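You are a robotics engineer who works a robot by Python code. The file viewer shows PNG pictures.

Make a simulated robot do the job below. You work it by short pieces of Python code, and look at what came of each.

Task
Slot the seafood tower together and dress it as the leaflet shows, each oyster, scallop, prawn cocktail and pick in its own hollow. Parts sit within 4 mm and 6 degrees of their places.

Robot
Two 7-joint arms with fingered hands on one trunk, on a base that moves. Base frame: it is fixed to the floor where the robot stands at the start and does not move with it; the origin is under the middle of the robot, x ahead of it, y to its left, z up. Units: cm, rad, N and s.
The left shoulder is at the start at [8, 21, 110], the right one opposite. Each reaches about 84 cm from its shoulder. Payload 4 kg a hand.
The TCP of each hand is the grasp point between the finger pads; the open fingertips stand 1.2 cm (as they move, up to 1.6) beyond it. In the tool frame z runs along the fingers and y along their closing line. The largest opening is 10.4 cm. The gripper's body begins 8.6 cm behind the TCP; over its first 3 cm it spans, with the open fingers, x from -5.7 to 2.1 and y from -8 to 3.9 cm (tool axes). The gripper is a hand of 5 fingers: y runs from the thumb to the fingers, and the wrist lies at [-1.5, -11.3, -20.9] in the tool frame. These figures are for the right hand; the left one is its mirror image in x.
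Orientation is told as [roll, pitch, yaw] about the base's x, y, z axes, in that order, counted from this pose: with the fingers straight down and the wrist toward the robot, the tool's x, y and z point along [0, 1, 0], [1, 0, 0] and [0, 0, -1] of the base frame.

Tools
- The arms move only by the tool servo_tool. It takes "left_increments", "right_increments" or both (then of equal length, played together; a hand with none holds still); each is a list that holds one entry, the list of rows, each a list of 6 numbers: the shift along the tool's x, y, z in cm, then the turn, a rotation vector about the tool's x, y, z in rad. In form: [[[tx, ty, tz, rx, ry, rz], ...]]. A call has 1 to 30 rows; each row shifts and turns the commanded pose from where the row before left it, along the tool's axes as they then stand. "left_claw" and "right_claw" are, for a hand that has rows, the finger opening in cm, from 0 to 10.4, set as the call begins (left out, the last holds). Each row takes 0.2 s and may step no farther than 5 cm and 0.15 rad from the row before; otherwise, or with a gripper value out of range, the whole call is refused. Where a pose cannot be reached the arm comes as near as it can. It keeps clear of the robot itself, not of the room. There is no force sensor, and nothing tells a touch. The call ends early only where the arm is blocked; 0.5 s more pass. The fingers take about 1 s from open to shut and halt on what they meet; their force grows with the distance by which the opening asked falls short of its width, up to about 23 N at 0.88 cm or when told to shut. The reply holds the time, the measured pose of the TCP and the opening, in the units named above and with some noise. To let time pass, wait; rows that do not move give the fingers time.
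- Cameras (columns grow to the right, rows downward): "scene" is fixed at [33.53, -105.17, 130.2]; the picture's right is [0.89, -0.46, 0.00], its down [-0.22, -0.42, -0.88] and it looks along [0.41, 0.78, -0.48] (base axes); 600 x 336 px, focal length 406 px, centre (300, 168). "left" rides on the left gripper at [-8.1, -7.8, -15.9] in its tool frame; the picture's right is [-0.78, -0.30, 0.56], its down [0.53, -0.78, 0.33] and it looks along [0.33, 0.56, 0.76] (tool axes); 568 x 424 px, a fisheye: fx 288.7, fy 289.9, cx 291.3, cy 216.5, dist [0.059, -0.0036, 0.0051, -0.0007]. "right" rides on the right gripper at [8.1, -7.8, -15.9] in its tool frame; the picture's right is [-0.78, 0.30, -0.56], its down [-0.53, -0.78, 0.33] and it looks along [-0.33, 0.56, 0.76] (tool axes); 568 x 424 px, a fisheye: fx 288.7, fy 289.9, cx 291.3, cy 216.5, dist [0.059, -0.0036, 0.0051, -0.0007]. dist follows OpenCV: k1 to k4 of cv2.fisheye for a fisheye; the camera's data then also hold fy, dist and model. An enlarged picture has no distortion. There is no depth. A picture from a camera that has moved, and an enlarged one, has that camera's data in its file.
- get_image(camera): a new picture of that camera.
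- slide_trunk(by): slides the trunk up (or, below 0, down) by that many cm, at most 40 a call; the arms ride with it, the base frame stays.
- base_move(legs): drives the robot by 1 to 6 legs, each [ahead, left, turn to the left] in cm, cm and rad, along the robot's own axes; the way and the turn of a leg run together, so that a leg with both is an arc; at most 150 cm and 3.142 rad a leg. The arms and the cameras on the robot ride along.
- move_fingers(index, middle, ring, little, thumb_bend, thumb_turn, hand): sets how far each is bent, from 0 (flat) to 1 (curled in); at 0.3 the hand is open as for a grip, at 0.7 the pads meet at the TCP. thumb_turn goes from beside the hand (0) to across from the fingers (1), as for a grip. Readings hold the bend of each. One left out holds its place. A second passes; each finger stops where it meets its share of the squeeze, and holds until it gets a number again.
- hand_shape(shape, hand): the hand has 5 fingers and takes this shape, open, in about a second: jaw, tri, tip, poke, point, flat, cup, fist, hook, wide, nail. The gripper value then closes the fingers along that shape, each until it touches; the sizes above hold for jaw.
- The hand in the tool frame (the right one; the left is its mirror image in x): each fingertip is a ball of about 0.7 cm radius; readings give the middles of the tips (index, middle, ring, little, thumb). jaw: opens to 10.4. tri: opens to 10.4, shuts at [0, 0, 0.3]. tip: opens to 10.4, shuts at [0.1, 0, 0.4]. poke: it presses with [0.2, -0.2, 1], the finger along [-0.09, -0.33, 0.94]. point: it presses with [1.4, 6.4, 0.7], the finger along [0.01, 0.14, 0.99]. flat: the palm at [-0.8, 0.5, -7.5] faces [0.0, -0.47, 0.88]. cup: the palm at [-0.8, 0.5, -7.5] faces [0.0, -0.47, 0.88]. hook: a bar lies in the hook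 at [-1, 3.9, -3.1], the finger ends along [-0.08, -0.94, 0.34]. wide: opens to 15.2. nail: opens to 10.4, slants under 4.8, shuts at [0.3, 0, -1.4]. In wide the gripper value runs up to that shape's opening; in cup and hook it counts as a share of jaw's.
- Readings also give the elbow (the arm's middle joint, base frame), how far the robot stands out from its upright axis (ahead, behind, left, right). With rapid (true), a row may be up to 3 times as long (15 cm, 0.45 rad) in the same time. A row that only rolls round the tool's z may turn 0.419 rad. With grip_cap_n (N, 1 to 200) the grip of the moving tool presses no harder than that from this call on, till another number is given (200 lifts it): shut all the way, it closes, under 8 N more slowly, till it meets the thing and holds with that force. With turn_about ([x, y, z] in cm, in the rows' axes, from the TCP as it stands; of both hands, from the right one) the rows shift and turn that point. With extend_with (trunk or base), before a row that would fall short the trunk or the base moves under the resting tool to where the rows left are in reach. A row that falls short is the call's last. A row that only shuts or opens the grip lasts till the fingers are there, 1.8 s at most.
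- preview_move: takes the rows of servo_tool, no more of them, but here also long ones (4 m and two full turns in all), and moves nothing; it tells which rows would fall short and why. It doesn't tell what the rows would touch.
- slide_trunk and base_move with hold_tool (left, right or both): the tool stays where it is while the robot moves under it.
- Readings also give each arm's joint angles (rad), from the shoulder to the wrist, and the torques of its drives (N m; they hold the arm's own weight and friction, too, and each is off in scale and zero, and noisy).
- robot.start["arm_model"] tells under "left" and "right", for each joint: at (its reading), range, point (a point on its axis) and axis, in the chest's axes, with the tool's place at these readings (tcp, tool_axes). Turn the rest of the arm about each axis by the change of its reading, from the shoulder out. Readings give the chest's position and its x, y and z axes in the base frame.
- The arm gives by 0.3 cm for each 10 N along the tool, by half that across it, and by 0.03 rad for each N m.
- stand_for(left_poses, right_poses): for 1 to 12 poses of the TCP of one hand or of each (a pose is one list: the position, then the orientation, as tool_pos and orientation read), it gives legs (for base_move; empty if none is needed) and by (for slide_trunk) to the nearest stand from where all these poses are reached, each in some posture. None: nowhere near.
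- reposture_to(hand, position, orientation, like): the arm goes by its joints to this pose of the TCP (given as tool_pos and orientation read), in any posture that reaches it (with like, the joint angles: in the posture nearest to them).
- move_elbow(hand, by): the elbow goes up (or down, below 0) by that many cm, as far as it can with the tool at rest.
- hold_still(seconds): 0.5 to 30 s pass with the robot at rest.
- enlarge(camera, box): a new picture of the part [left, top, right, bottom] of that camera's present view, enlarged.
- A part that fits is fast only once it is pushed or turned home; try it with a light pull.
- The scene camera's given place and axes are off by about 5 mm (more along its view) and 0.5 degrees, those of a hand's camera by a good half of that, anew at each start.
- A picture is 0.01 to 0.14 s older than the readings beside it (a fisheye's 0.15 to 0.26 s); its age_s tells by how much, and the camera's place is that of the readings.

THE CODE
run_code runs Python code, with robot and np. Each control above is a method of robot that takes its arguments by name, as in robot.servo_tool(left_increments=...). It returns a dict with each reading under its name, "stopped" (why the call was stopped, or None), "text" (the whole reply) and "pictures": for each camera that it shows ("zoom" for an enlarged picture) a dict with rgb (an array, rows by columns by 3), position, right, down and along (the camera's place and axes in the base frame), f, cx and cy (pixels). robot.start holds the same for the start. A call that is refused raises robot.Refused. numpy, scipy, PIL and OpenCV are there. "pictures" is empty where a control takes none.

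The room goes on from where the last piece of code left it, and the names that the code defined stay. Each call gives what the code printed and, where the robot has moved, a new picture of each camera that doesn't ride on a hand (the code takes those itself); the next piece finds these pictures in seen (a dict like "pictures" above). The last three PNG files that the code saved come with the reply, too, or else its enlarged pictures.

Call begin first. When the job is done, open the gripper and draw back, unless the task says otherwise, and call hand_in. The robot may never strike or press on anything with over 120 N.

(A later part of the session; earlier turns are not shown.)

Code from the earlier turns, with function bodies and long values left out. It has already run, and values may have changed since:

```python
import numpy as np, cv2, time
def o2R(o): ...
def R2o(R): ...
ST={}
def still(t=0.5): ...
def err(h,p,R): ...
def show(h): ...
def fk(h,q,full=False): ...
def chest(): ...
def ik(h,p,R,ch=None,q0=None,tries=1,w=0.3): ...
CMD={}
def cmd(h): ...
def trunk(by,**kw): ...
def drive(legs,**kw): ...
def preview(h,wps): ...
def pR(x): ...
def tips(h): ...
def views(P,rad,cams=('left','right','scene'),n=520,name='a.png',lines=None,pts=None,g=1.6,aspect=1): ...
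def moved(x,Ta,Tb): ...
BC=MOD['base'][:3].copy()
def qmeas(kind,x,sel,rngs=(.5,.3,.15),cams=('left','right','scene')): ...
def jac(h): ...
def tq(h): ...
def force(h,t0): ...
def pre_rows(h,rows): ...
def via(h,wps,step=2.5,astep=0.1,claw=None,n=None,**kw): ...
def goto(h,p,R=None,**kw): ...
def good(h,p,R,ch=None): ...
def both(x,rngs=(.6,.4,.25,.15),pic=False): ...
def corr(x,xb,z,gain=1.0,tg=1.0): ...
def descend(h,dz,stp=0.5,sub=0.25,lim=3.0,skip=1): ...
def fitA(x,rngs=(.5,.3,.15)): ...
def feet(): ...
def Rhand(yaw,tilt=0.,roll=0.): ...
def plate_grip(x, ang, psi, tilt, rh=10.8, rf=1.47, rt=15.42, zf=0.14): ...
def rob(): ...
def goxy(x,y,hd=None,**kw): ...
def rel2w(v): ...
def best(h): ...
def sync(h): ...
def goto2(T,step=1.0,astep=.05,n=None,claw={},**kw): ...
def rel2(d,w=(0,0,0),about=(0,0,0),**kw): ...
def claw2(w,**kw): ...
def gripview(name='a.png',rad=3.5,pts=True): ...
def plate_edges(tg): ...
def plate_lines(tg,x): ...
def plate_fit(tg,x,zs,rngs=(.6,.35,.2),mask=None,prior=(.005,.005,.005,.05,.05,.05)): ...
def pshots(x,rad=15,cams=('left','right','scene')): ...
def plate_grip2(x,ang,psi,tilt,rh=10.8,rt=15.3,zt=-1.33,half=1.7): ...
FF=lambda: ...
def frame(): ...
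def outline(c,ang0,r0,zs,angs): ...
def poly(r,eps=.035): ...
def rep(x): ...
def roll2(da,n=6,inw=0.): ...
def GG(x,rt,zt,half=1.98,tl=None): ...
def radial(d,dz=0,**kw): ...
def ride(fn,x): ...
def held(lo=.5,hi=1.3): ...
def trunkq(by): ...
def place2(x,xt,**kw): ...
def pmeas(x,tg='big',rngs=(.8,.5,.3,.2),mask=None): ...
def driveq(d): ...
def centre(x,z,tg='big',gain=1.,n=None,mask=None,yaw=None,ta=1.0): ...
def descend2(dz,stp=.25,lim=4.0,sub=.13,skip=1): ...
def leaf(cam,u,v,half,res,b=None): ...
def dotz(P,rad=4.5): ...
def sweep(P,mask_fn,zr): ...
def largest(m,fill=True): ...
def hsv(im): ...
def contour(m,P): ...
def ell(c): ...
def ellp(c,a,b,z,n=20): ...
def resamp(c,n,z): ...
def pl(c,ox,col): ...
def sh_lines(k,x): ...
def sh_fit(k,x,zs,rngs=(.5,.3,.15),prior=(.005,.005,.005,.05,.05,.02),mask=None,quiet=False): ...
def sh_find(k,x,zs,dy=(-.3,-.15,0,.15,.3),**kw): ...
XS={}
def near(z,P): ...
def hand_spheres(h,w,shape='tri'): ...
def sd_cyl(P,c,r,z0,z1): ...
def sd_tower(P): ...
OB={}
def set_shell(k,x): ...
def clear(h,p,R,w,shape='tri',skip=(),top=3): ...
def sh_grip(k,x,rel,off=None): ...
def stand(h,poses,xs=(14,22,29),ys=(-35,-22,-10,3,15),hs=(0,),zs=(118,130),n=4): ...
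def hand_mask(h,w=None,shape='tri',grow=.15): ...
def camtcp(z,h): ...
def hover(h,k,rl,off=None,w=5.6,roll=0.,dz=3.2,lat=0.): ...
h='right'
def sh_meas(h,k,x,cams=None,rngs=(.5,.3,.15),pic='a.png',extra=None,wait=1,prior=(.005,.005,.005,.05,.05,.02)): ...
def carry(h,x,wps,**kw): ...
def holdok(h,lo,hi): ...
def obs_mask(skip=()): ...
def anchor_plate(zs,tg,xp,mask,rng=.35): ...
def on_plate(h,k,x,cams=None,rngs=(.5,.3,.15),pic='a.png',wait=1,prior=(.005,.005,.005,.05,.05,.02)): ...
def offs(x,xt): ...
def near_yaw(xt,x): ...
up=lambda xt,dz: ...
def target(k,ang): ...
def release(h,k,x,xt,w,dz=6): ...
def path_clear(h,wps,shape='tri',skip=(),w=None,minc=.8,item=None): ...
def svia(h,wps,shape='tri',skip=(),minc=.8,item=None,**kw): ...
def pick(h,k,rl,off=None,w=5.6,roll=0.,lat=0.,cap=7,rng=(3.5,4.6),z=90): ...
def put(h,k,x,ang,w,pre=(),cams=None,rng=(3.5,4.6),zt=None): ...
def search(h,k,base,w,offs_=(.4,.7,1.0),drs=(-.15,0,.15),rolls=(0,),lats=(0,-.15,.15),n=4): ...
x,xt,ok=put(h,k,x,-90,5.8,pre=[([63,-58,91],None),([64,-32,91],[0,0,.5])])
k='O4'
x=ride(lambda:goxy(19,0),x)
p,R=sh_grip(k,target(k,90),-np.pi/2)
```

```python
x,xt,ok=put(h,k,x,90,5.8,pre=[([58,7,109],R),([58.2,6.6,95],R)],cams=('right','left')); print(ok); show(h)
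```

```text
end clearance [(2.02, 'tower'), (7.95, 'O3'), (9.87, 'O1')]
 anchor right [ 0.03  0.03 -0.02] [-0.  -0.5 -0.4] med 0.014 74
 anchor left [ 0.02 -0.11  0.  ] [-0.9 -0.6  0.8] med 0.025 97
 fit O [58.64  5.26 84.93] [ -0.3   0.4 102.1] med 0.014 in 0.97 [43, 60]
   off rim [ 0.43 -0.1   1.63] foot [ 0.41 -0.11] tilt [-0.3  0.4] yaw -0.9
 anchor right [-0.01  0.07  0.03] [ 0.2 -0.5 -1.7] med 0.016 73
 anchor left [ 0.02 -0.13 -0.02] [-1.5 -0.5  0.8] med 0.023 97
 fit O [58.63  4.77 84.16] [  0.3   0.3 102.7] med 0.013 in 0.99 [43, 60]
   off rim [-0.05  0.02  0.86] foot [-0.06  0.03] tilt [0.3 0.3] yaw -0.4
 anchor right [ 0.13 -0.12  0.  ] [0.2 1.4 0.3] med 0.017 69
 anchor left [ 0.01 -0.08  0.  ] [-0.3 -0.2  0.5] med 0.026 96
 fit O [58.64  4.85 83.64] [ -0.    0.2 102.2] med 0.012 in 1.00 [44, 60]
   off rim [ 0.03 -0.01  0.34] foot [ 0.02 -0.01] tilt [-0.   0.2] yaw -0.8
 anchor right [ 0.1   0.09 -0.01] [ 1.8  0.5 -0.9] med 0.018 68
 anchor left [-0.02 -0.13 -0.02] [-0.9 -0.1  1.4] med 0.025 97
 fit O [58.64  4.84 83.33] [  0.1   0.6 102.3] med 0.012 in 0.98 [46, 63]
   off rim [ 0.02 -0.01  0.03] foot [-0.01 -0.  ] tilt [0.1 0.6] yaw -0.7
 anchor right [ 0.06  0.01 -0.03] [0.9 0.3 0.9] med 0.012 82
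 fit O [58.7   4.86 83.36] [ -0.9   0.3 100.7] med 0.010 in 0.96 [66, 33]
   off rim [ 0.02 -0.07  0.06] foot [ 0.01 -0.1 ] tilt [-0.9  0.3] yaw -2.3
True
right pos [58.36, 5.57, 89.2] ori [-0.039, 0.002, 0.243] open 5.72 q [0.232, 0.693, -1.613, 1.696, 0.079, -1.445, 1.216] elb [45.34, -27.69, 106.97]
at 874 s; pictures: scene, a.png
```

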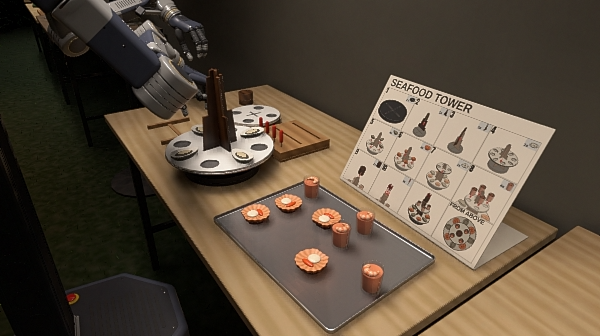

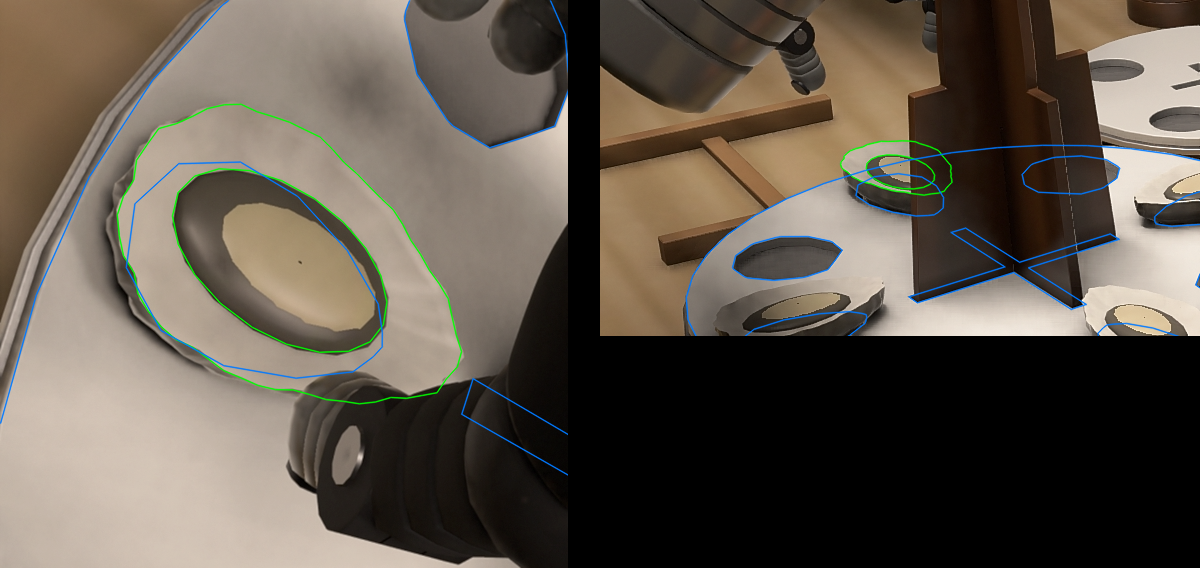

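```python
svia(h,[([58.2,7,109],None),([64,-24,109],[0,0,.6])]); goto('left',[58,30,110],[0,-.3,-.8]); show(h)
def search2(h,k,ang,bases,w=6.8):
    for b in bases:
        a=sh_grip(k,XS[k],np.radians(b)); t=sh_grip(k,target(k,ang),np.radians(b))
        print(h,k,b,'pick yaw',np.degrees(R2o(a[1])[2]).round(),clear(h,*a,w,skip=(k,),top=2),'place yaw',np.degrees(R2o(t[1])[2]).round(),clear(h,*t,w,top=3))
search2('right','S2',-45,(70,90,110)); search2('right','S1',-135,(90,105,120,180)); search2('right','S4',135,(-90,-105,-120,180)); search2('left','S3',45,(-70,-90,-110))
```

```text
right pos [63.64, -23.55, 108.96] ori [-0.005, -0.001, 0.599] open 5.72 q [1.1, 0.873, -0.962, 1.981, 1.084, -1.646, -0.129] elb [35.68, -41.79, 109.61]
right S2 70 pick yaw 68.0 [(2.95, 'S1'), (8.11, 'O2')] place yaw 38.0 [(0.54, 'O2'), (0.74, 'tower'), (1.59, 'O3')]
right S2 90 pick yaw 88.0 [(3.48, 'S1'), (8.13, 'O2')] place yaw 58.0 [(0.4, 'O3'), (1.24, 'O2'), (3.83, 'P3')]
right S2 110 pick yaw 108.0 [(3.92, 'S1'), (8.6, 'S3')] place yaw 78.0 [(0.14, 'O3'), (2.57, 'O2'), (3.2, 'tower')]
right S1 90 pick yaw 17.0 [(-0.5, 'C1'), (0.28, 'S2')] place yaw -32.0 [(0.44, 'O2'), (1.21, 'O1'), (4.24, 'tower')]
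right S1 105 pick yaw 32.0 [(-0.57, 'C1'), (1.02, 'S2')] place yaw -17.0 [(0.16, 'O2'), (2.16, 'O1'), (3.45, 'tower')]
right S1 120 pick yaw 47.0 [(0.35, 'C1'), (2.09, 'S2')] place yaw -2.0 [(0.17, 'O2'), (2.67, 'tower'), (3.27, 'O1')]
right S1 180 pick yaw 107.0 [(1.39, 'C1'), (1.98, 'S3')] place yaw 58.0 [(1.86, 'tower'), (2.72, 'O2'), (2.73, 'O1')]
right S4 -90 pick yaw 106.0 [(2.62, 'C3'), (4.61, 'C4')] place yaw 58.0 [(0.48, 'O4'), (1.28, 'O1'), (1.66, 'tower')]
right S4 -105 pick yaw 91.0 [(1.86, 'C3'), (5.44, 'C4')] place yaw 43.0 [(0.19, 'O4'), (1.35, 'tower'), (2.25, 'O1')]
right S4 -120 pick yaw 76.0 [(1.57, 'C3'), (6.05, 'S3')] place yaw 28.0 [(0.2, 'O4'), (2.07, 'tower'), (3.36, 'O1')]
right S4 180 pick yaw 16.0 [(0.98, 'C3'), (4.48, 'C4')] place yaw -32.0 [(1.96, 'tower'), (2.69, 'O4'), (2.72, 'O1')]
left S3 -70 pick yaw -48.0 [(0.38, 'C2'), (2.01, 'S1')] place yaw -12.0 [(0.47, 'O4'), (0.9, 'tower'), (1.69, 'O3')]
left S3 -90 pick yaw -68.0 [(0.27, 'C3'), (0.47, 'C2')] place yaw -32.0 [(0.46, 'O3'), (1.17, 'O4'), (4.31, 'tower')]
left S3 -110 pick yaw -88.0 [(-0.58, 'C3'), (1.35, 'C2')] place yaw -52.0 [(0.18, 'O3'), (2.42, 'O4'), (3.32, 'tower')]
at 881 s; pictures: scene
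```

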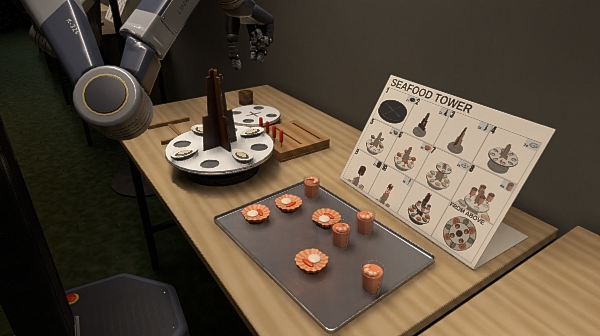

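```python
search2('right','S3',-45,(80,90,100),6.6); search2('left','S2',45,(-80,-90),6.6)
for hh,k,ang,b in(('right','S1',-135,180),('right','S3',-45,85),('right','S4',135,180),('left','S2',45,-85)):
    print(k,stand(hh,[sh_grip(k,XS[k],np.radians(b)),sh_grip(k,target(k,ang),np.radians(b))],xs=(15,22,28),ys=(-32,-20,-8,4),zs=(120,129),n=3))
```

```text
right S3 80 pick yaw 102.0 [(0.7, 'C3'), (1.6, 'S1')] place yaw 48.0 [(0.85, 'O2'), (1.0, 'O3'), (2.61, 'tower')]
right S3 90 pick yaw 112.0 [(1.36, 'C3'), (1.45, 'C2')] place yaw 58.0 [(0.46, 'O3'), (1.31, 'O2'), (3.89, 'P3')]
right S3 100 pick yaw 122.0 [(1.02, 'C2'), (1.59, 'S1')] place yaw 68.0 [(0.2, 'O3'), (1.94, 'O2'), (3.67, 'tower')]
left S2 -80 pick yaw -82.0 [(3.5, 'S1'), (7.37, 'tower')] place yaw -22.0 [(0.77, 'O4'), (1.07, 'O3'), (2.71, 'tower')]
left S2 -90 pick yaw -92.0 [(3.76, 'S1'), (7.35, 'tower')] place yaw -32.0 [(0.53, 'O3'), (1.23, 'O4'), (4.31, 'tower')]
S1 [(0.83, (28, -32, 129, 0), 99), (0.75, (22, -32, 120, 0), 95), (0.74, (22, -32, 129, 0), 100)]
S3 [(0.74, (28, -32, 129, 0), 104), (0.69, (28, -32, 120, 0), 99), (0.64, (22, -32, 120, 0), 101)]
S4 [(0.43, (15, -8, 129, 0), 101), (0.27, (22, -20, 129, 0), 99), (0.25, (15, -20, 120, 0), 90)]
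S2 [(0.81, (15, -32, 129, 0), 101), (0.78, (22, -20, 129, 0), 98), (0.76, (15, -20, 120, 0), 94)]
at 881 s; pictures: none, as the robot has not moved
```

```python
goto2({'left':(np.array([52,30,119.]),o2R([0,-.3,-.8])),'right':(np.array([62,-22,112.]),o2R([0,0,1.2]))},step=3,astep=.12)
goxy(24,-27); trunk(-4.5); still(1); sync('left'); sync('right'); show('left'); show('right')
svia(h,[([68,-38,96],[0,0,1.85])]); show(h)
k='S1'; x=pick(h,k,np.pi,0.08,6.8,rng=(4.6,6.1))
```

```text
drive None  [23.73, -26.33, 0.0]
trunk None  [24.04, -26.23, 125.22]
left pos [56.82, 4.28, 114.55] ori [0.0, -0.302, -0.801] open 3.7 q [1.6, 0.918, -0.684, 2.063, 1.827, -1.777, -0.464] elb [29.78, 17.8, 105.8]
right pos [66.5, -47.56, 107.6] ori [-0.001, 0.002, 1.198] open 5.72 q [1.007, 1.012, -0.88, 1.815, 1.489, -1.772, -0.586] elb [43.99, -68.97, 108.42]
right pos [68.12, -38.04, 95.97] ori [0.002, -0.001, 1.849] open 5.72 q [0.698, 0.922, -1.087, 1.492, 1.471, -1.698, -1.196] elb [48.84, -63.55, 106.2]
 fit S [ 68.48 -33.26  77.35] [  0.3   0.6 -73.1] med 0.014 in 0.90 [62]
  shift [-0.17 -0.17 -0.01  0.   -0.   -0.  ] cmd-cam [-0.17  0.02 -0.01]
  clearance [(1.52, 'C1'), (1.89, 'S3'), (3.61, 'S2')]
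  opening 5.5 [[0.88, 3.49, 0.42], [-0.75, 3.56, 0.36]] [-0.04, -3.53, 0.36]
 fit S [ 68.39 -33.29  82.9 ] [  0.8   1.2 -74.3] med 0.019 in 0.82 [45, 34]
at 902 s; pictures: scene, a.png
```

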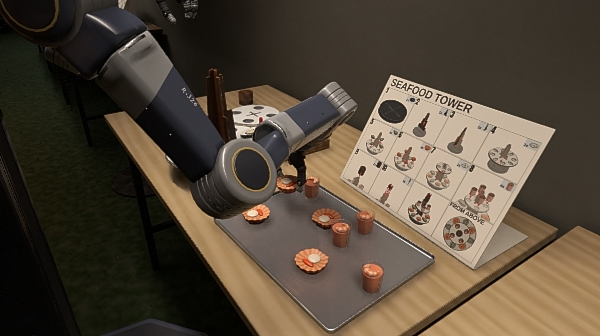

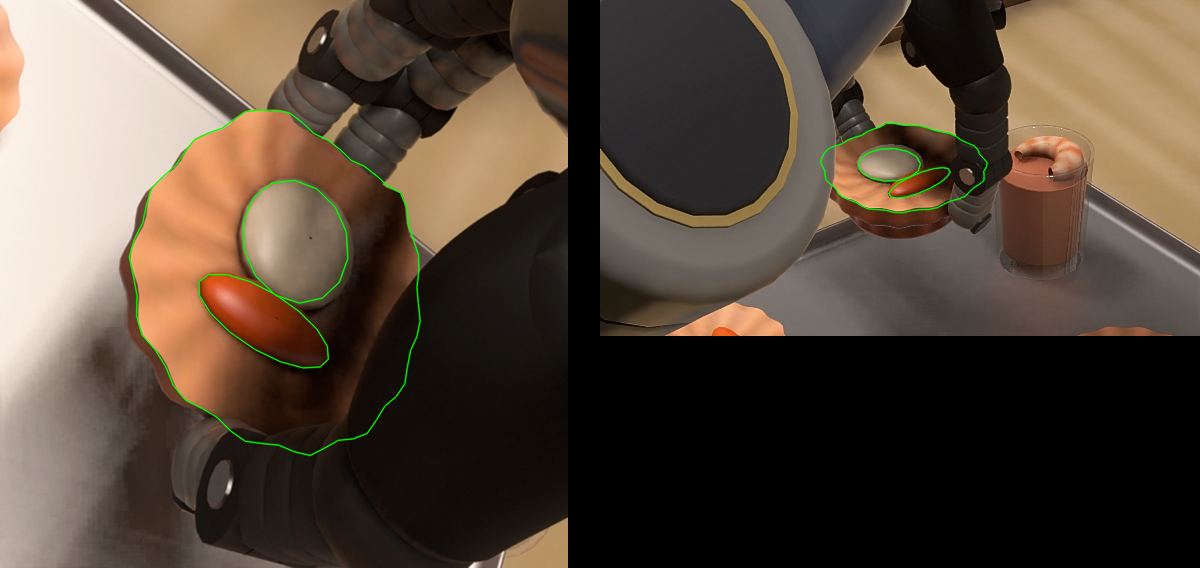

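```python
_hm=hand_mask
def hand_mask(h,w=None,shape=None,grow=.15):
    ms=[_hm(a,w if a==h else None,'tri' if ST[a+'_shape']!='tip' else 'tip',grow) for a in('left','right')]; c,Cx=chest(); A=[]
    for a in('left','right'):
        pts=fk(a,ST[a+'_joint angles'],True)[2]; pts=c+pts@Cx.T
        for i,j in((1,3),(3,5)): A+=[pts[i]*(1-t)+pts[j]*t for t in np.linspace(0,1,8)]
    A=np.array(A)
    def m(z,P):
        ok=ms[0](z,P)&ms[1](z,P); C=A-z['position']; C=C[np.linalg.norm(C,axis=1)>13]; D=P-z['position']; L=np.linalg.norm(D,axis=1); U=D/L[:,None]
        t=np.clip(U@C.T,0,L[:,None]); return ok&(np.linalg.norm(C[None]-t[...,None]*U[:,None],axis=2)>6.5).all(1)
    return m
svia('left',[([52,10,110],None),([52,9,99],[0,-.2,-.9])]); show('left')
x,xt,ok=put(h,k,x,-135,6.9,pre=[([66,-33,91],None),([54,-24,91],[0,0,1.1])],cams=('right','left','scene'),rng=(4.6,6.1)); print(ok); show(h)
```

```text
Traceback (most recent call last):
  File "code125", line 13, in <module>
    svia('left',[([52,10,110],None),([52,9,99],[0,-.2,-.9])]); show('left')
    ~~~~^^^^^^^^^^^^^^^^^^^^^^^^^^^^^^^^^^^^^^^^^^^^^^^^^^^^^
  File "code113", line 14, in svia
    path_clear(h,wps,shape,skip,None,minc,item); kw.setdefault('astep',.12); return via(h,wps,**kw)
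                                                                                    ~~~^^^^^^^^^^^^
  File "code41", line 12, in via
    if np.abs(np.array(rows)[:,:3]).sum()>3 or np.abs(np.array(rows)[:,3:]).sum()>0.1: pre_rows(h,rows if len(rows)<=30 else path_rows(p0,Ra,W,10,.35))
                                                                                       ~~~~~~~~^^^^^^^^^^^^^^^^^^^^^^^^^^^^^^^^^^^^^^^^^^^^^^^^^^^^^^^^
  File "code41", line 7, in pre_rows
    raise RuntimeError('PREVIEW '+' | '.join(l for l in r['text'].split('\n') if 'fingertips' not in l))
RuntimeError: PREVIEW left hand would fall short: row 8, 9 (row 8: joint 1, 6 at its end (1 is at the shoulder); short by 1.1 cm and 0.017 rad; another posture of the arm reaches the last pose; with extend_with the robot looks for a place from which the rows are in reach)
at 902 s; pictures: scene
```

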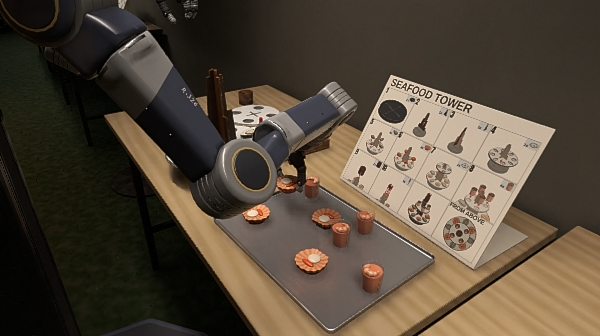

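```python
x,xt,ok=put(h,k,x,-135,6.9,pre=[([66,-33,91],None),([54,-24,91],[0,0,1.1])],cams=('right','left','scene'),rng=(4.6,6.1)); print(ok); show(h)
```

```text
end clearance [(1.71, 'tower'), (2.55, 'O1'), (2.84, 'O2')]
 anchor right [ 0.02 -0.08  0.03] [0.4 0.5 0.1] med 0.012 36
 anchor left [0.1  0.02 0.06] [ 0.1 -2.1  0.6] med 0.021 60
 fit S [ 55.32 -14.63  84.78] [  -0.9   -0.8 -122.1] med 0.022 in 0.76 [43, 43, 9]
   off rim [-0.12 -0.1   1.48] foot [-0.09 -0.13] tilt [-0.9 -0.8] yaw -0.1
 anchor right [-0.11 -0.14  0.09] [-0.3  0.   0. ] med 0.013 38
 anchor left [0.1  0.01 0.05] [ 0.  -2.4  0.7] med 0.019 60
 fit S [ 55.35 -14.79  84.14] [  -0.8   -0.3 -122.4] med 0.028 in 0.70 [44, 40, 14]
   off rim [-0.    0.02  0.84] foot [ 0.01 -0.01] tilt [-0.8 -0.3] yaw -0.4
 anchor right [ 0.07 -0.03  0.03] [-0.2  1.8  0.2] med 0.011 40
 anchor left [0.05 0.01 0.04] [ 0.2 -1.2  1.1] med 0.017 54
 fit S [ 55.4  -14.79  83.61] [   0.5    0.7 -121.5] med 0.023 in 0.75 [44, 41, 15]
   off rim [-0.03  0.06  0.31] foot [-0.06  0.08] tilt [0.5 0.7] yaw 0.4
 anchor right [ 0.02 -0.2   0.01] [-0.8  1.2  0.7] med 0.014 40
 anchor left [0.08 0.02 0.06] [ 0.1 -1.8  0.7] med 0.016 59
 fit S [ 55.38 -14.76  83.37] [  -0.8    0.2 -122.2] med 0.025 in 0.76 [44, 41, 16]
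   off rim [-0.05  0.03  0.07] foot [-0.05 -0.  ] tilt [-0.8  0.2] yaw -0.2
 anchor right [-0.04 -0.02  0.  ] [-1.4 -0.   0.9] med 0.010 53
 fit S [ 55.25 -14.79  83.53] [  -0.5    0.3 -121.9] med 0.009 in 0.88 [60, 0]
   off rim [ 0.06 -0.07  0.23] foot [ 0.05 -0.09] tilt [-0.5  0.3] yaw 0.0
True
right pos [55.35, -14.96, 89.25] ori [-0.005, 0.006, 1.036] open 6.87 q [0.188, 0.387, -1.267, 1.874, 0.284, -1.333, 0.171] elb [42.17, -50.98, 97.21]
at 921 s; pictures: scene, a.png
```

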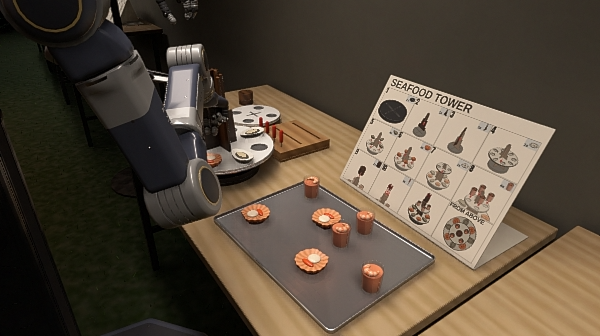

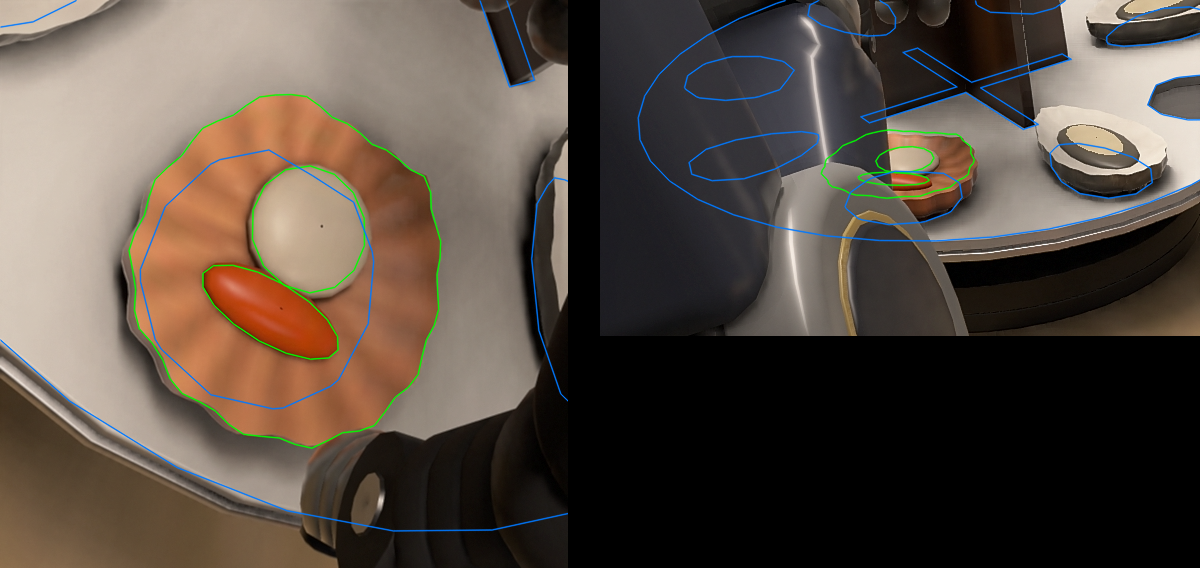

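```python
svia(h,[([54,-22,94],None),([72,-42,93],[0,0,1.85])]); show(h)
def recheck(k,ang,cams=('left','right','scene')):
    xt=target(k,ang); x=on_plate('right',k,near_yaw(xt,XS[k]),cams,pic=None); offs(x,xt); XS[k]=x
recheck('S1',-135,('left','scene'))
k='S3'; x=pick(h,k,np.radians(86),0.0,6.7,rng=(4.8,6.2))
```

```text
right pos [72.21, -42.01, 93.04] ori [-0.002, 0.002, 1.852] open 6.87 q [0.651, 0.913, -0.984, 1.257, 1.396, -1.738, -1.415] elb [49.32, -62.32, 106.13]
 anchor left [0.08 0.   0.01] [ 0.3 -1.   1. ] med 0.018 56
 fit S [ 55.34 -14.67  83.53] [   0.2    0.2 -121.9] med 0.009 in 0.83 [63, 0]
   off rim [-0.1  -0.05  0.23] foot [-0.1  -0.04] tilt [0.2 0.2] yaw 0.0
 fit S [ 73.41 -42.41  77.34] [-0.1 -0.  21.2] med 0.010 in 0.84 [62]
  shift [-0.2  -0.19 -0.02  0.    0.   -0.01] cmd-cam [-0.14 -0.03 -0.02]
  clearance [(0.76, 'C3'), (1.81, 'C2'), (4.03, 'C1')]
  opening 5.38 [[0.9, 3.31, 0.35], [-0.91, 3.43, 0.43]] [0.02, -3.6, 0.34]
 fit S [ 73.39 -42.37  82.76] [ 0.8 -1.4 18.8] med 0.026 in 0.83 [38, 33]
at 937 s; pictures: scene, a.png
```

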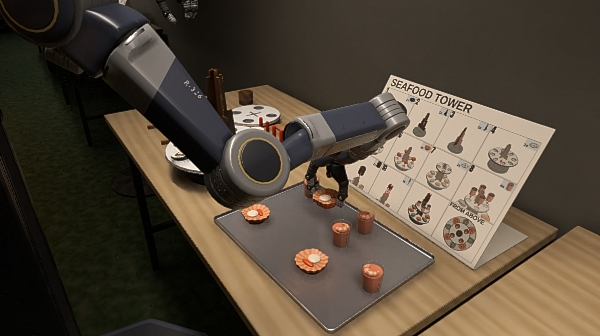

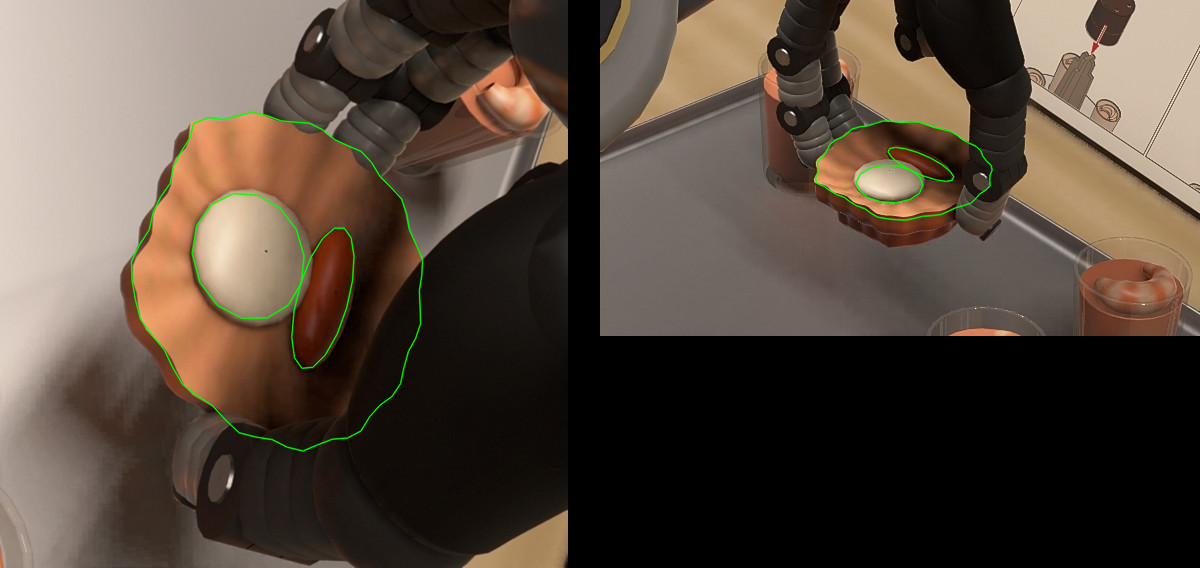

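```python
x,xt,ok=put(h,k,x,-45,6.6,pre=[([73,-40,91],None),([72,-22,91],[0,0,1.1])],cams=('right','left','scene'),rng=(4.8,6.2)); print(ok); show(h)
svia(h,[([72,-20,95],None),([66,-48,104],[0,0,.6])]); still(1)
recheck('S1',-135); recheck('S3',-45)
V=views([62,-13,83],11,cams=('scene',),n=1200,aspect=.4,g=1.4)
```

```text
end clearance [(0.48, 'O3'), (1.18, 'O2'), (3.7, 'tower')]
 anchor right [ 0.01 -0.07 -0.03] [-0.1 -0.1  0.1] med 0.006 30
 anchor left [ 0.07 -0.02 -0.13] [1.1 0.8 2.8] med 0.009 52
 fit S [ 70.1  -11.18  84.97] [ -0.3   0.5 -32.7] med 0.020 in 0.74 [43, 4, 0]
   off rim [-0.18  0.08  1.67] foot [-0.2   0.07] tilt [-0.3  0.5] yaw -0.7
 anchor right [ 0.04 -0.17 -0.09] [ 0.1 -0.2  0.2] med 0.013 27
 anchor left [ 0.08 -0.03 -0.11] [1.3 1.  3. ] med 0.008 52
 fit S [ 70.25 -11.27  84.14] [ -1.   -0.8 -31.9] med 0.018 in 0.77 [42, 2, 0]
   off rim [-0.01  0.08  0.84] foot [0.02 0.04] tilt [-1.  -0.8] yaw 0.1
 anchor right [-0.03 -0.04 -0.08] [-0.  -0.4 -0. ] med 0.010 26
 anchor left [ 0.09 -0.02 -0.09] [1.1 0.9 3. ] med 0.010 52
 fit S [ 70.26 -11.34  83.5 ] [  0.9   1.6 -31.4] med 0.020 in 0.76 [42, 2, 1]
   off rim [0.04 0.02 0.2 ] foot [-0.02  0.05] tilt [0.9 1.6] yaw 0.6
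 anchor right [-0.04 -0.19 -0.04] [ 0.  -0.2  0.1] med 0.009 26
 anchor left [ 0.07 -0.03 -0.1 ] [1.2 0.9 2.7] med 0.008 52
 fit S [ 70.27 -11.42  83.43] [  0.7   0.9 -31.1] med 0.018 in 0.75 [43, 3, 2]
   off rim [ 0.09 -0.04  0.13] foot [ 0.06 -0.01] tilt [0.7 0.9] yaw 0.9
 anchor right [-0.09 -0.06 -0.02] [-0.9  0.2  0.5] med 0.011 32
 fit S [ 70.2  -11.43  83.41] [  0.1  -1.2 -31. ] med 0.010 in 0.82 [61, 0]
   off rim [ 0.04 -0.08  0.11] foot [ 0.08 -0.08] tilt [ 0.1 -1.2] yaw 1.0
True
right pos [70.29, -11.35, 89.39] ori [0.016, 0.014, 0.994] open 6.62 q [-0.044, 0.789, -1.033, 1.339, 0.635, -1.129, 0.082] elb [52.43, -47.82, 103.46]
 anchor left [ 0.12 -0.06  0.09] [ 1.2 -2.2  0.6] med 0.020 58
 anchor right [-0.06 -0.01 -0.09] [-0.1 -0.9  0.1] med 0.029 47
 fit S [ 55.39 -14.77  83.38] [   0.2    0.2 -121.9] med 0.014 in 0.83 [63, 64, 0]
   off rim [-0.04  0.04  0.08] foot [-0.05  0.05] tilt [0.2 0.2] yaw 0.1
 anchor left [-0.01 -0.03  0.  ] [2.7 0.  1. ] med 0.010 51
 anchor right [-0.03  0.02 -0.07] [-0.2 -1.7  0.2] med 0.010 25
 fit S [ 70.29 -11.44  83.31] [  1.    0.  -30.8] med 0.012 in 1.00 [8, 55, 0]
   off rim [ 0.12 -0.05  0.01] foot [ 0.11 -0.01] tilt [1. 0.] yaw 1.1
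at 963 s; pictures: scene, a.png
```

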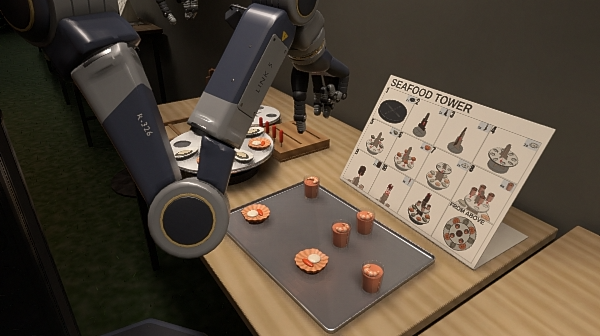

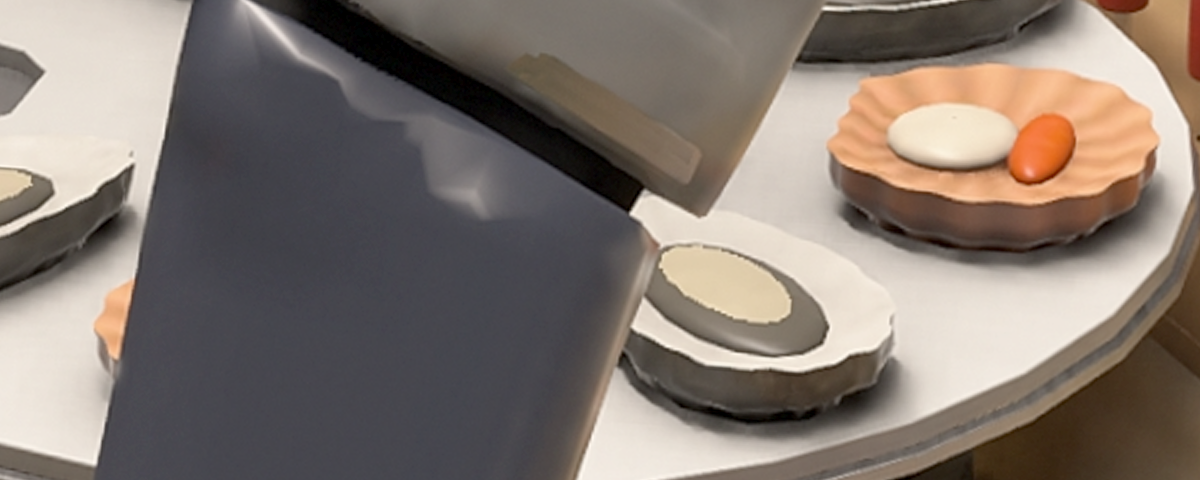

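```python
def arm_clear(h):
    c,Cx=chest(); pts=c+fk(h,ST[h+'_joint angles'],True)[2]@Cx.T; A=np.array([pts[i]*(1-t)+pts[j]*t for i,j in((1,3),(3,5)) for t in np.linspace(0,1,10)])
    o=sorted((round(float(f(A).min()-6),1),k) for k,f in OB.items())[0]; return o,int(pts[3][2])
svia('right',[([70,-56,108],[0,-.1,.7])]); goxy(16,-30); still(1); sync('left'); sync('right'); show('left'); show('right')
h='left'; k='S2'
svia(h,[([54,-20,110],[0,-.1,-1.2]),([59,-32,98],[0,0,-1.5])]); show(h); print(arm_clear(h))
svia(h,[([60,-33.6,88],None)]); show(h); print(arm_clear(h))
```

```text
drive None  [16.25, -29.99, 0.005]
left pos [49.08, 0.79, 114.53] ori [-0.002, -0.3, -0.8] open 3.7 q [1.597, 0.927, -0.681, 2.061, 1.833, -1.775, -0.459] elb [22.0, 14.23, 105.85]
right pos [62.41, -59.63, 108.24] ori [-0.001, -0.103, 0.701] open 6.62 q [1.051, 0.864, -0.613, 1.796, 1.21, -1.785, -0.469] elb [34.23, -70.4, 104.3]
left pos [59.22, -32.0, 97.96] ori [0.004, 0.001, -1.502] open 3.7 q [0.461, 1.03, -1.265, 1.649, 1.319, -1.297, -0.483] elb [45.79, 4.13, 109.12]
((7.3, 'tower'), 109)
left pos [60.08, -33.78, 87.98] ori [0.002, 0.001, -1.5] open 3.7 q [0.429, 0.866, -1.372, 1.461, 1.216, -1.112, -0.649] elb [43.65, 2.64, 105.1]
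((3.4, 'tower'), 105)
at 972 s; pictures: scene
```

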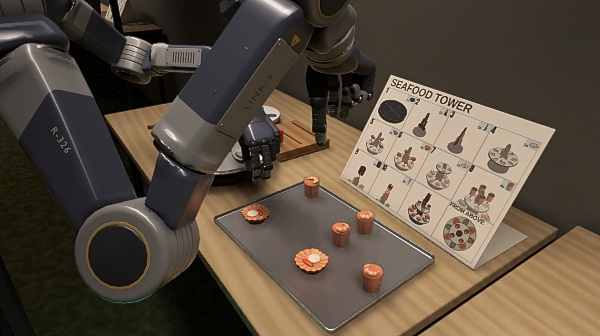

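```python
svia('right',[([62,-56,110],None)])
C0=cmd(h); goxy(13,-38,hold_tool='left'); CMD[h]=C0; sync('right'); print(err(h,*C0)); show(h); show('right'); print(arm_clear(h))
c,Cx=chest(); pts=c+fk(h,ST[h+'_joint angles'],True)[2]@Cx.T; u=(pts[5]-pts[3])[:2]; u/=np.linalg.norm(u); v=BC[:2]-pts[3][:2]; print('horizontal gap',abs(u[0]*v[1]-u[1]*v[0]))
```

```text
drive None  [12.92, -38.0, 0.003]
(array([-0.09,  0.06, -0.01]), array([-0.001,  0.004,  0.   ]))
left pos [60.09, -33.66, 88.01] ori [0.004, 0.001, -1.5] open 3.7 q [0.606, 0.88, -1.344, 1.408, 1.335, -1.199, -0.888] elb [38.19, -2.06, 105.76]
right pos [58.64, -64.02, 109.81] ori [-0.001, -0.105, 0.701] open 6.62 q [1.011, 0.897, -0.644, 1.883, 1.222, -1.78, -0.325] elb [32.01, -78.44, 104.75]
((6.2, 'tower'), 105)
horizontal gap 12.635092337796635
at 977 s; pictures: scene
```

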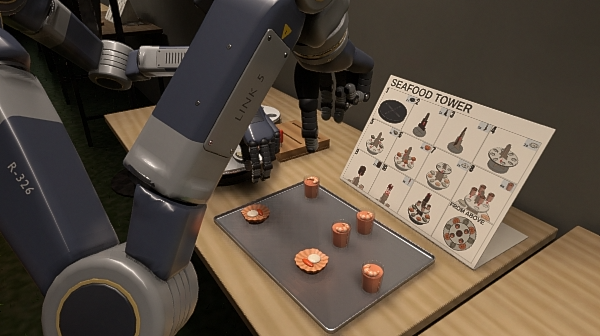

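```python
import inspect
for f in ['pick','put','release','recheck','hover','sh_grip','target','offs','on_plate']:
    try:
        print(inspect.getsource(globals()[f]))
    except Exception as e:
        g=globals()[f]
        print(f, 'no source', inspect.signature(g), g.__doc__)
print(rob())
print(cmd('left'), cmd('right'))
```

```text
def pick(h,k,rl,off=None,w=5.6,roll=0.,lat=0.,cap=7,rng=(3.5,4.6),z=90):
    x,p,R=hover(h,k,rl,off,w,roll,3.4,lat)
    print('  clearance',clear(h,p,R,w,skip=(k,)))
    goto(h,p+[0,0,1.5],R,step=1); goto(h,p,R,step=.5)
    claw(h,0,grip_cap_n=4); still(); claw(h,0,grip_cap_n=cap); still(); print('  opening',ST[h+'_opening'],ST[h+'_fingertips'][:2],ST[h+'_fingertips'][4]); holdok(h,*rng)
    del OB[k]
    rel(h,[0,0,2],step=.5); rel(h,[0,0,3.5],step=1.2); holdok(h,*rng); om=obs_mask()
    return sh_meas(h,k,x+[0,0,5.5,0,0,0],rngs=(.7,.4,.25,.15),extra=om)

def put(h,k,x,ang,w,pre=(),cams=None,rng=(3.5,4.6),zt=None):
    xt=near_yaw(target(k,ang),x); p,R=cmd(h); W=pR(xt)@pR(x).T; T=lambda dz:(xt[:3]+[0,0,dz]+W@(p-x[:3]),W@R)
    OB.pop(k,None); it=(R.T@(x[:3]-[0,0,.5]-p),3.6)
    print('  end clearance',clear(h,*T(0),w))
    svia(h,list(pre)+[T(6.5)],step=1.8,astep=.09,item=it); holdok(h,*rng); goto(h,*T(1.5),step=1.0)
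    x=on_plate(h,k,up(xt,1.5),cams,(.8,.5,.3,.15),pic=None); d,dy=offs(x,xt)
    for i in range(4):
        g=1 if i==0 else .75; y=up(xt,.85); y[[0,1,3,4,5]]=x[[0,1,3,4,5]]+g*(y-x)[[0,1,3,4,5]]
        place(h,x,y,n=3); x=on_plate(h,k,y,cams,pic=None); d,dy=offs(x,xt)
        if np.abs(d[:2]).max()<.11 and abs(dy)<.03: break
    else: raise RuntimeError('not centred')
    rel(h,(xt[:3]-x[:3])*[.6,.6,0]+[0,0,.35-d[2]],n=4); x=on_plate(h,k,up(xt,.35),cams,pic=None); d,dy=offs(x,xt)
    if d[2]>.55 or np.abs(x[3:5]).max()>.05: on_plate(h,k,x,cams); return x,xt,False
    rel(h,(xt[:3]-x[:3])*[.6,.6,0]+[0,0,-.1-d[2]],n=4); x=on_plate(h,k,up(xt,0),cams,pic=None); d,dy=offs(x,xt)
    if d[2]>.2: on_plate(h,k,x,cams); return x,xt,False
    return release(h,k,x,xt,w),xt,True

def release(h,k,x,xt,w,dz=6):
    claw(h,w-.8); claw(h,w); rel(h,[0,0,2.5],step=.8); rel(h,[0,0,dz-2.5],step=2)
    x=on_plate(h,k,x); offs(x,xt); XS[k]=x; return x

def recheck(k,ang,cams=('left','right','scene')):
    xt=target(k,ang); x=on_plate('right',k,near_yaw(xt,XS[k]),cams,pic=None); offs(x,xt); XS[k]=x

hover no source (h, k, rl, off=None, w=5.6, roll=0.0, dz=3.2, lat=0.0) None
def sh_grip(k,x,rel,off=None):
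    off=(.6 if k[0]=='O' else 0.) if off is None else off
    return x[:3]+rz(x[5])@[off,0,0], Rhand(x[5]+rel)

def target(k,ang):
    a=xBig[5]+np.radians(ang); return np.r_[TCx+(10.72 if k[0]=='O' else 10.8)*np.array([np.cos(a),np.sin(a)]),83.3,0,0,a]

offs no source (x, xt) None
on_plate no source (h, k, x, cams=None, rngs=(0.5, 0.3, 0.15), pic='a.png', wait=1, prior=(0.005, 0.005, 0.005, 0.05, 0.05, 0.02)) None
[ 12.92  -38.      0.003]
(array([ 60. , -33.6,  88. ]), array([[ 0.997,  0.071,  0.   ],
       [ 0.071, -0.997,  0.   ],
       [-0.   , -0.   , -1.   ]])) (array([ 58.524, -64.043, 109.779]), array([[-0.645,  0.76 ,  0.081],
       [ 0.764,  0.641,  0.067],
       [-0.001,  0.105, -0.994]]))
at 977 s; pictures: none, as the robot has not moved
```

```python
h='left';k='S2'
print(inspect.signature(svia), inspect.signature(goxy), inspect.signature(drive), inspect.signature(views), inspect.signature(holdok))
x=pick('left','S2',np.radians(-85),0.0,6.7,rng=(4.8,6.2))
print(x, cmd('left'))
```

```text
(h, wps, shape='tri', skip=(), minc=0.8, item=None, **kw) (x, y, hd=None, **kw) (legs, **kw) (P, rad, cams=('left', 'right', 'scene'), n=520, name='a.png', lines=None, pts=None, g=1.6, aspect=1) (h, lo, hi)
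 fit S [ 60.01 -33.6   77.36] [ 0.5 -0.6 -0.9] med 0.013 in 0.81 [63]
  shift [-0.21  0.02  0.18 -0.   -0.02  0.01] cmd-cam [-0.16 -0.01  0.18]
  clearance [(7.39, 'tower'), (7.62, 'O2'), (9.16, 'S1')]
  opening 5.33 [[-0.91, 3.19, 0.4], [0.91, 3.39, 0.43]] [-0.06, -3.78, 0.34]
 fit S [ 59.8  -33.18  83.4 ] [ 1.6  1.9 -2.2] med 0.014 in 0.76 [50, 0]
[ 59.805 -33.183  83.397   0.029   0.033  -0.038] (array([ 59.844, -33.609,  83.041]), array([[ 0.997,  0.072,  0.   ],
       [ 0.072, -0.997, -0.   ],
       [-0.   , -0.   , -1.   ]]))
at 988 s; pictures: scene, a.png
```

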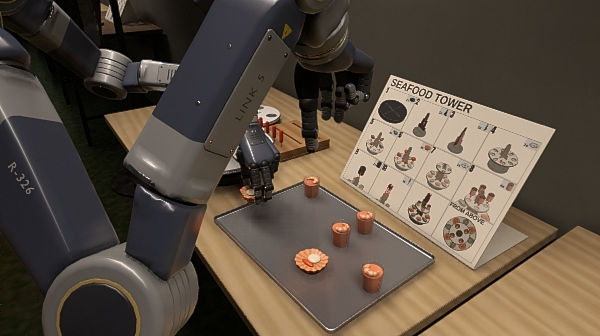

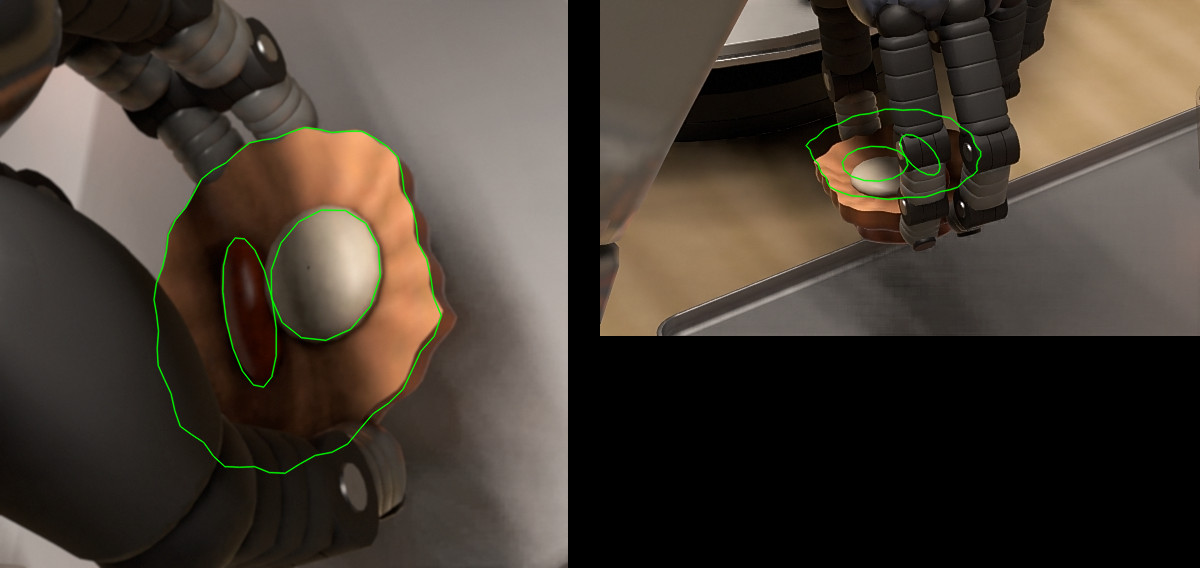

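```python
p,R=cmd(h); x=np.array([59.95,-33.55,82.9,0.0,0.0,-0.03]); 
xin=(R.T@(x[:3]-p),R.T@pR(x))
xt=near_yaw(target(k,45),x); W=pR(xt)@pR(x).T; pt=xt[:3]+W@(p-x[:3]); Rt=W@R
print(pt,R2o(Rt),clear(h,pt,Rt,6.6))
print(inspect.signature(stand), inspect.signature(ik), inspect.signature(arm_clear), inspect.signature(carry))
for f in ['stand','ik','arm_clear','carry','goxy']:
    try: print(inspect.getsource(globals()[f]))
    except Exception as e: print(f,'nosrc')
print(ST['left_elbow'] if 'left_elbow' in ST else [k_ for k_ in ST])
```

```text
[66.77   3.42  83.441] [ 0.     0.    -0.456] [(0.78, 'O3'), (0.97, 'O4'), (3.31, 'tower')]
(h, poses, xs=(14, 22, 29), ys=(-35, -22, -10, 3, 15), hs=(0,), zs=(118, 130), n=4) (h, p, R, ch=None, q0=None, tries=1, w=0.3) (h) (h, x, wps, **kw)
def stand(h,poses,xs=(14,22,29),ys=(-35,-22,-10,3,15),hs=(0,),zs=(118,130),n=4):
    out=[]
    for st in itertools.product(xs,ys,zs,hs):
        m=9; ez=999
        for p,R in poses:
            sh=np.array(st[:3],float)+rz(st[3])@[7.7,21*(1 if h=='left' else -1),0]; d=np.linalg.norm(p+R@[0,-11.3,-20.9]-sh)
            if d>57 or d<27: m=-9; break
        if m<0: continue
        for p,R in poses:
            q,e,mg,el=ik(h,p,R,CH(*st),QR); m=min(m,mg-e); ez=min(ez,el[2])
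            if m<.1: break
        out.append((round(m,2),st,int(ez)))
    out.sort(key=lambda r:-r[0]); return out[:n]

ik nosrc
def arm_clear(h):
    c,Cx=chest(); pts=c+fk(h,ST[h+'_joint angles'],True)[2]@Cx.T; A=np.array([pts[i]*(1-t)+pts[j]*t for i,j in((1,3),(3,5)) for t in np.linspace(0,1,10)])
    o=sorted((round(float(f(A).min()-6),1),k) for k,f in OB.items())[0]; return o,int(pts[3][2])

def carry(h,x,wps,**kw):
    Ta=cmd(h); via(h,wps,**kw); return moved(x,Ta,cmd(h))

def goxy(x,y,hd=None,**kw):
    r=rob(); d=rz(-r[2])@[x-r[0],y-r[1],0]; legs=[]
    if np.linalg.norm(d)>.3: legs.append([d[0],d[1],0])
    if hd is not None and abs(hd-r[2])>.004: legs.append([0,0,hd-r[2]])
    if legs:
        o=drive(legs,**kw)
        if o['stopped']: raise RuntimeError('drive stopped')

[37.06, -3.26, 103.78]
at 988 s; pictures: none, as the robot has not moved
```

```python
print(stand(h,[(pt,Rt),(pt+[0,0,8],Rt),(pt+[0,0,26],Rt)],xs=(14,20,26),ys=(-15,-8,0),zs=(125,130)))
it=(R.T@(x[:3]-[0,0,.5]-p),3.6)
Ta=cmd(h); svia(h,[(p+[0,0,12],R),(np.array([60,-33.6,110]),Rhand(-.3))],step=2.0,astep=.09,item=it); x=moved(x,Ta,cmd(h)); holdok(h,4.8,6.2)
print(x,arm_clear(h),ST['left_elbow'],ST['left_joint angles'])
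c,Cx=chest(); print(c, c+fk(h,ST[h+'_joint angles'],True)[2]@Cx.T)
```

```text
[(0.79, (14, -15, 130, 0), 101), (0.78, (14, -8, 130, 0), 101), (0.74, (14, 0, 130, 0), 102), (0.72, (14, -15, 125, 0), 97)]
[ 59.983 -33.479 109.859   0.     -0.      1.169] ((12.8, 'tower'), 115) [45.94, -3.1, 115.41] [0.424, 1.269, -1.094, 1.906, 0.848, -1.726, 0.864]
[ 13.22 -37.99 125.2 ] [[ 20.86  -16.777 132.199]
 [ 20.855 -16.786 125.199]
 [ 28.672 -13.207 122.52 ]
 [ 45.91   -3.361 115.386]
 [ 45.683 -11.679 120.574]
 [ 49.366 -28.818 131.02 ]
 [ 53.414 -30.055 125.443]]
at 992 s; pictures: scene
```

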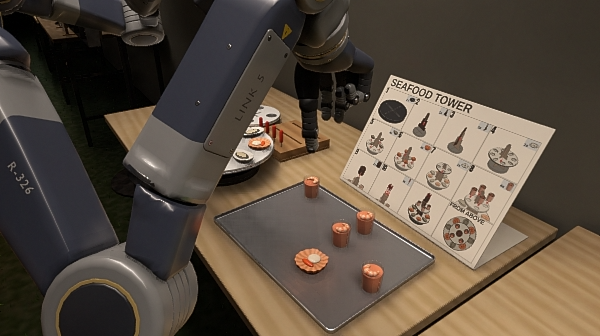

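```python
p0,R0=cmd(h); loc=(R0.T@(x[:3]-p0),R0.T@pR(x))
goxy(15,-4); still(1); sync('left'); sync('right'); holdok(h,4.8,6.2)
p1,R1=cmd(h); x=moved(x,(p0,R0),(p1,R1)); print(rob(),p1,x,arm_clear(h),cmd('right'))
x,xt,ok=put(h,k,x,45,6.6,pre=[(np.array([67.5,5,108]),Rt)],cams=('left','right','scene'),rng=(4.8,6.2)); print(ok,x,xt)
```

```text
drive None  [14.79, -3.94, 0.003]
[14.79  -3.95   0.003] [ 62.908  -1.766 109.87 ] [ 62.927  -1.646 109.728   0.001   0.001   0.869] ((24.7, 'tower'), 115) (array([ 60.144, -32.352, 109.692]), array([[-0.392,  0.917,  0.079],
       [ 0.92 ,  0.387,  0.068],
       [ 0.032,  0.1  , -0.994]]))
  end clearance [(0.78, 'O3'), (0.97, 'O4'), (3.31, 'tower')]
  off cmd left [ 2.72  -2.74  -0.109] [-0.002  0.001 -0.003] 
  off cmd left [ 2.6   -2.77  -0.129] [-0.002  0.003 -0.003] 
 anchor left [0.1  0.23 0.19] [-0.1  0.1 -0.1] med 0.006 32
 anchor right [-0.11 -0.01 -0.03] [ 0.1 -0.6 -0.1] med 0.006 26
 fit S [64.56  2.51 87.59] [25.8  3.5 43.1] med 0.020 in 0.77 [26, 0, 0]
   off rim [-2.05  1.34  4.29] foot [-1.94  2.21] tilt [25.8  3.5] yaw -14.9
Traceback (most recent call last):
  File "code135", line 4, in <module>
    x,xt,ok=put(h,k,x,45,6.6,pre=[(np.array([67.5,5,108]),Rt)],cams=('left','right','scene'),rng=(4.8,6.2)); print(ok,x,xt)
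            ~~~^^^^^^^^^^^^^^^^^^^^^^^^^^^^^^^^^^^^^^^^^^^^^^^^^^^^^^^^^^^^^^^^^^^^^^^^^^^^^^^^^^^^^^^^^^^^
  File "code116", line 10, in put
    place(h,x,y,n=3); x=on_plate(h,k,y,cams,pic=None); d,dy=offs(x,xt)
    ~~~~~^^^^^^^^^^^
  File "code41", line 16, in goto
    def goto(h,p,R=None,**kw): return via(h,[(p,R)],**kw)
                                      ~~~^^^^^^^^^^^^^^^^
  File "code41", line 13, in via
    r=play(h,rows,claw,**kw)
Refused: row 1 steps farther than a row can; nothing moved
at 1002 s; pictures: scene, 2881_zoom.png, 2882_zoom.png, 2884_zoom.png
```

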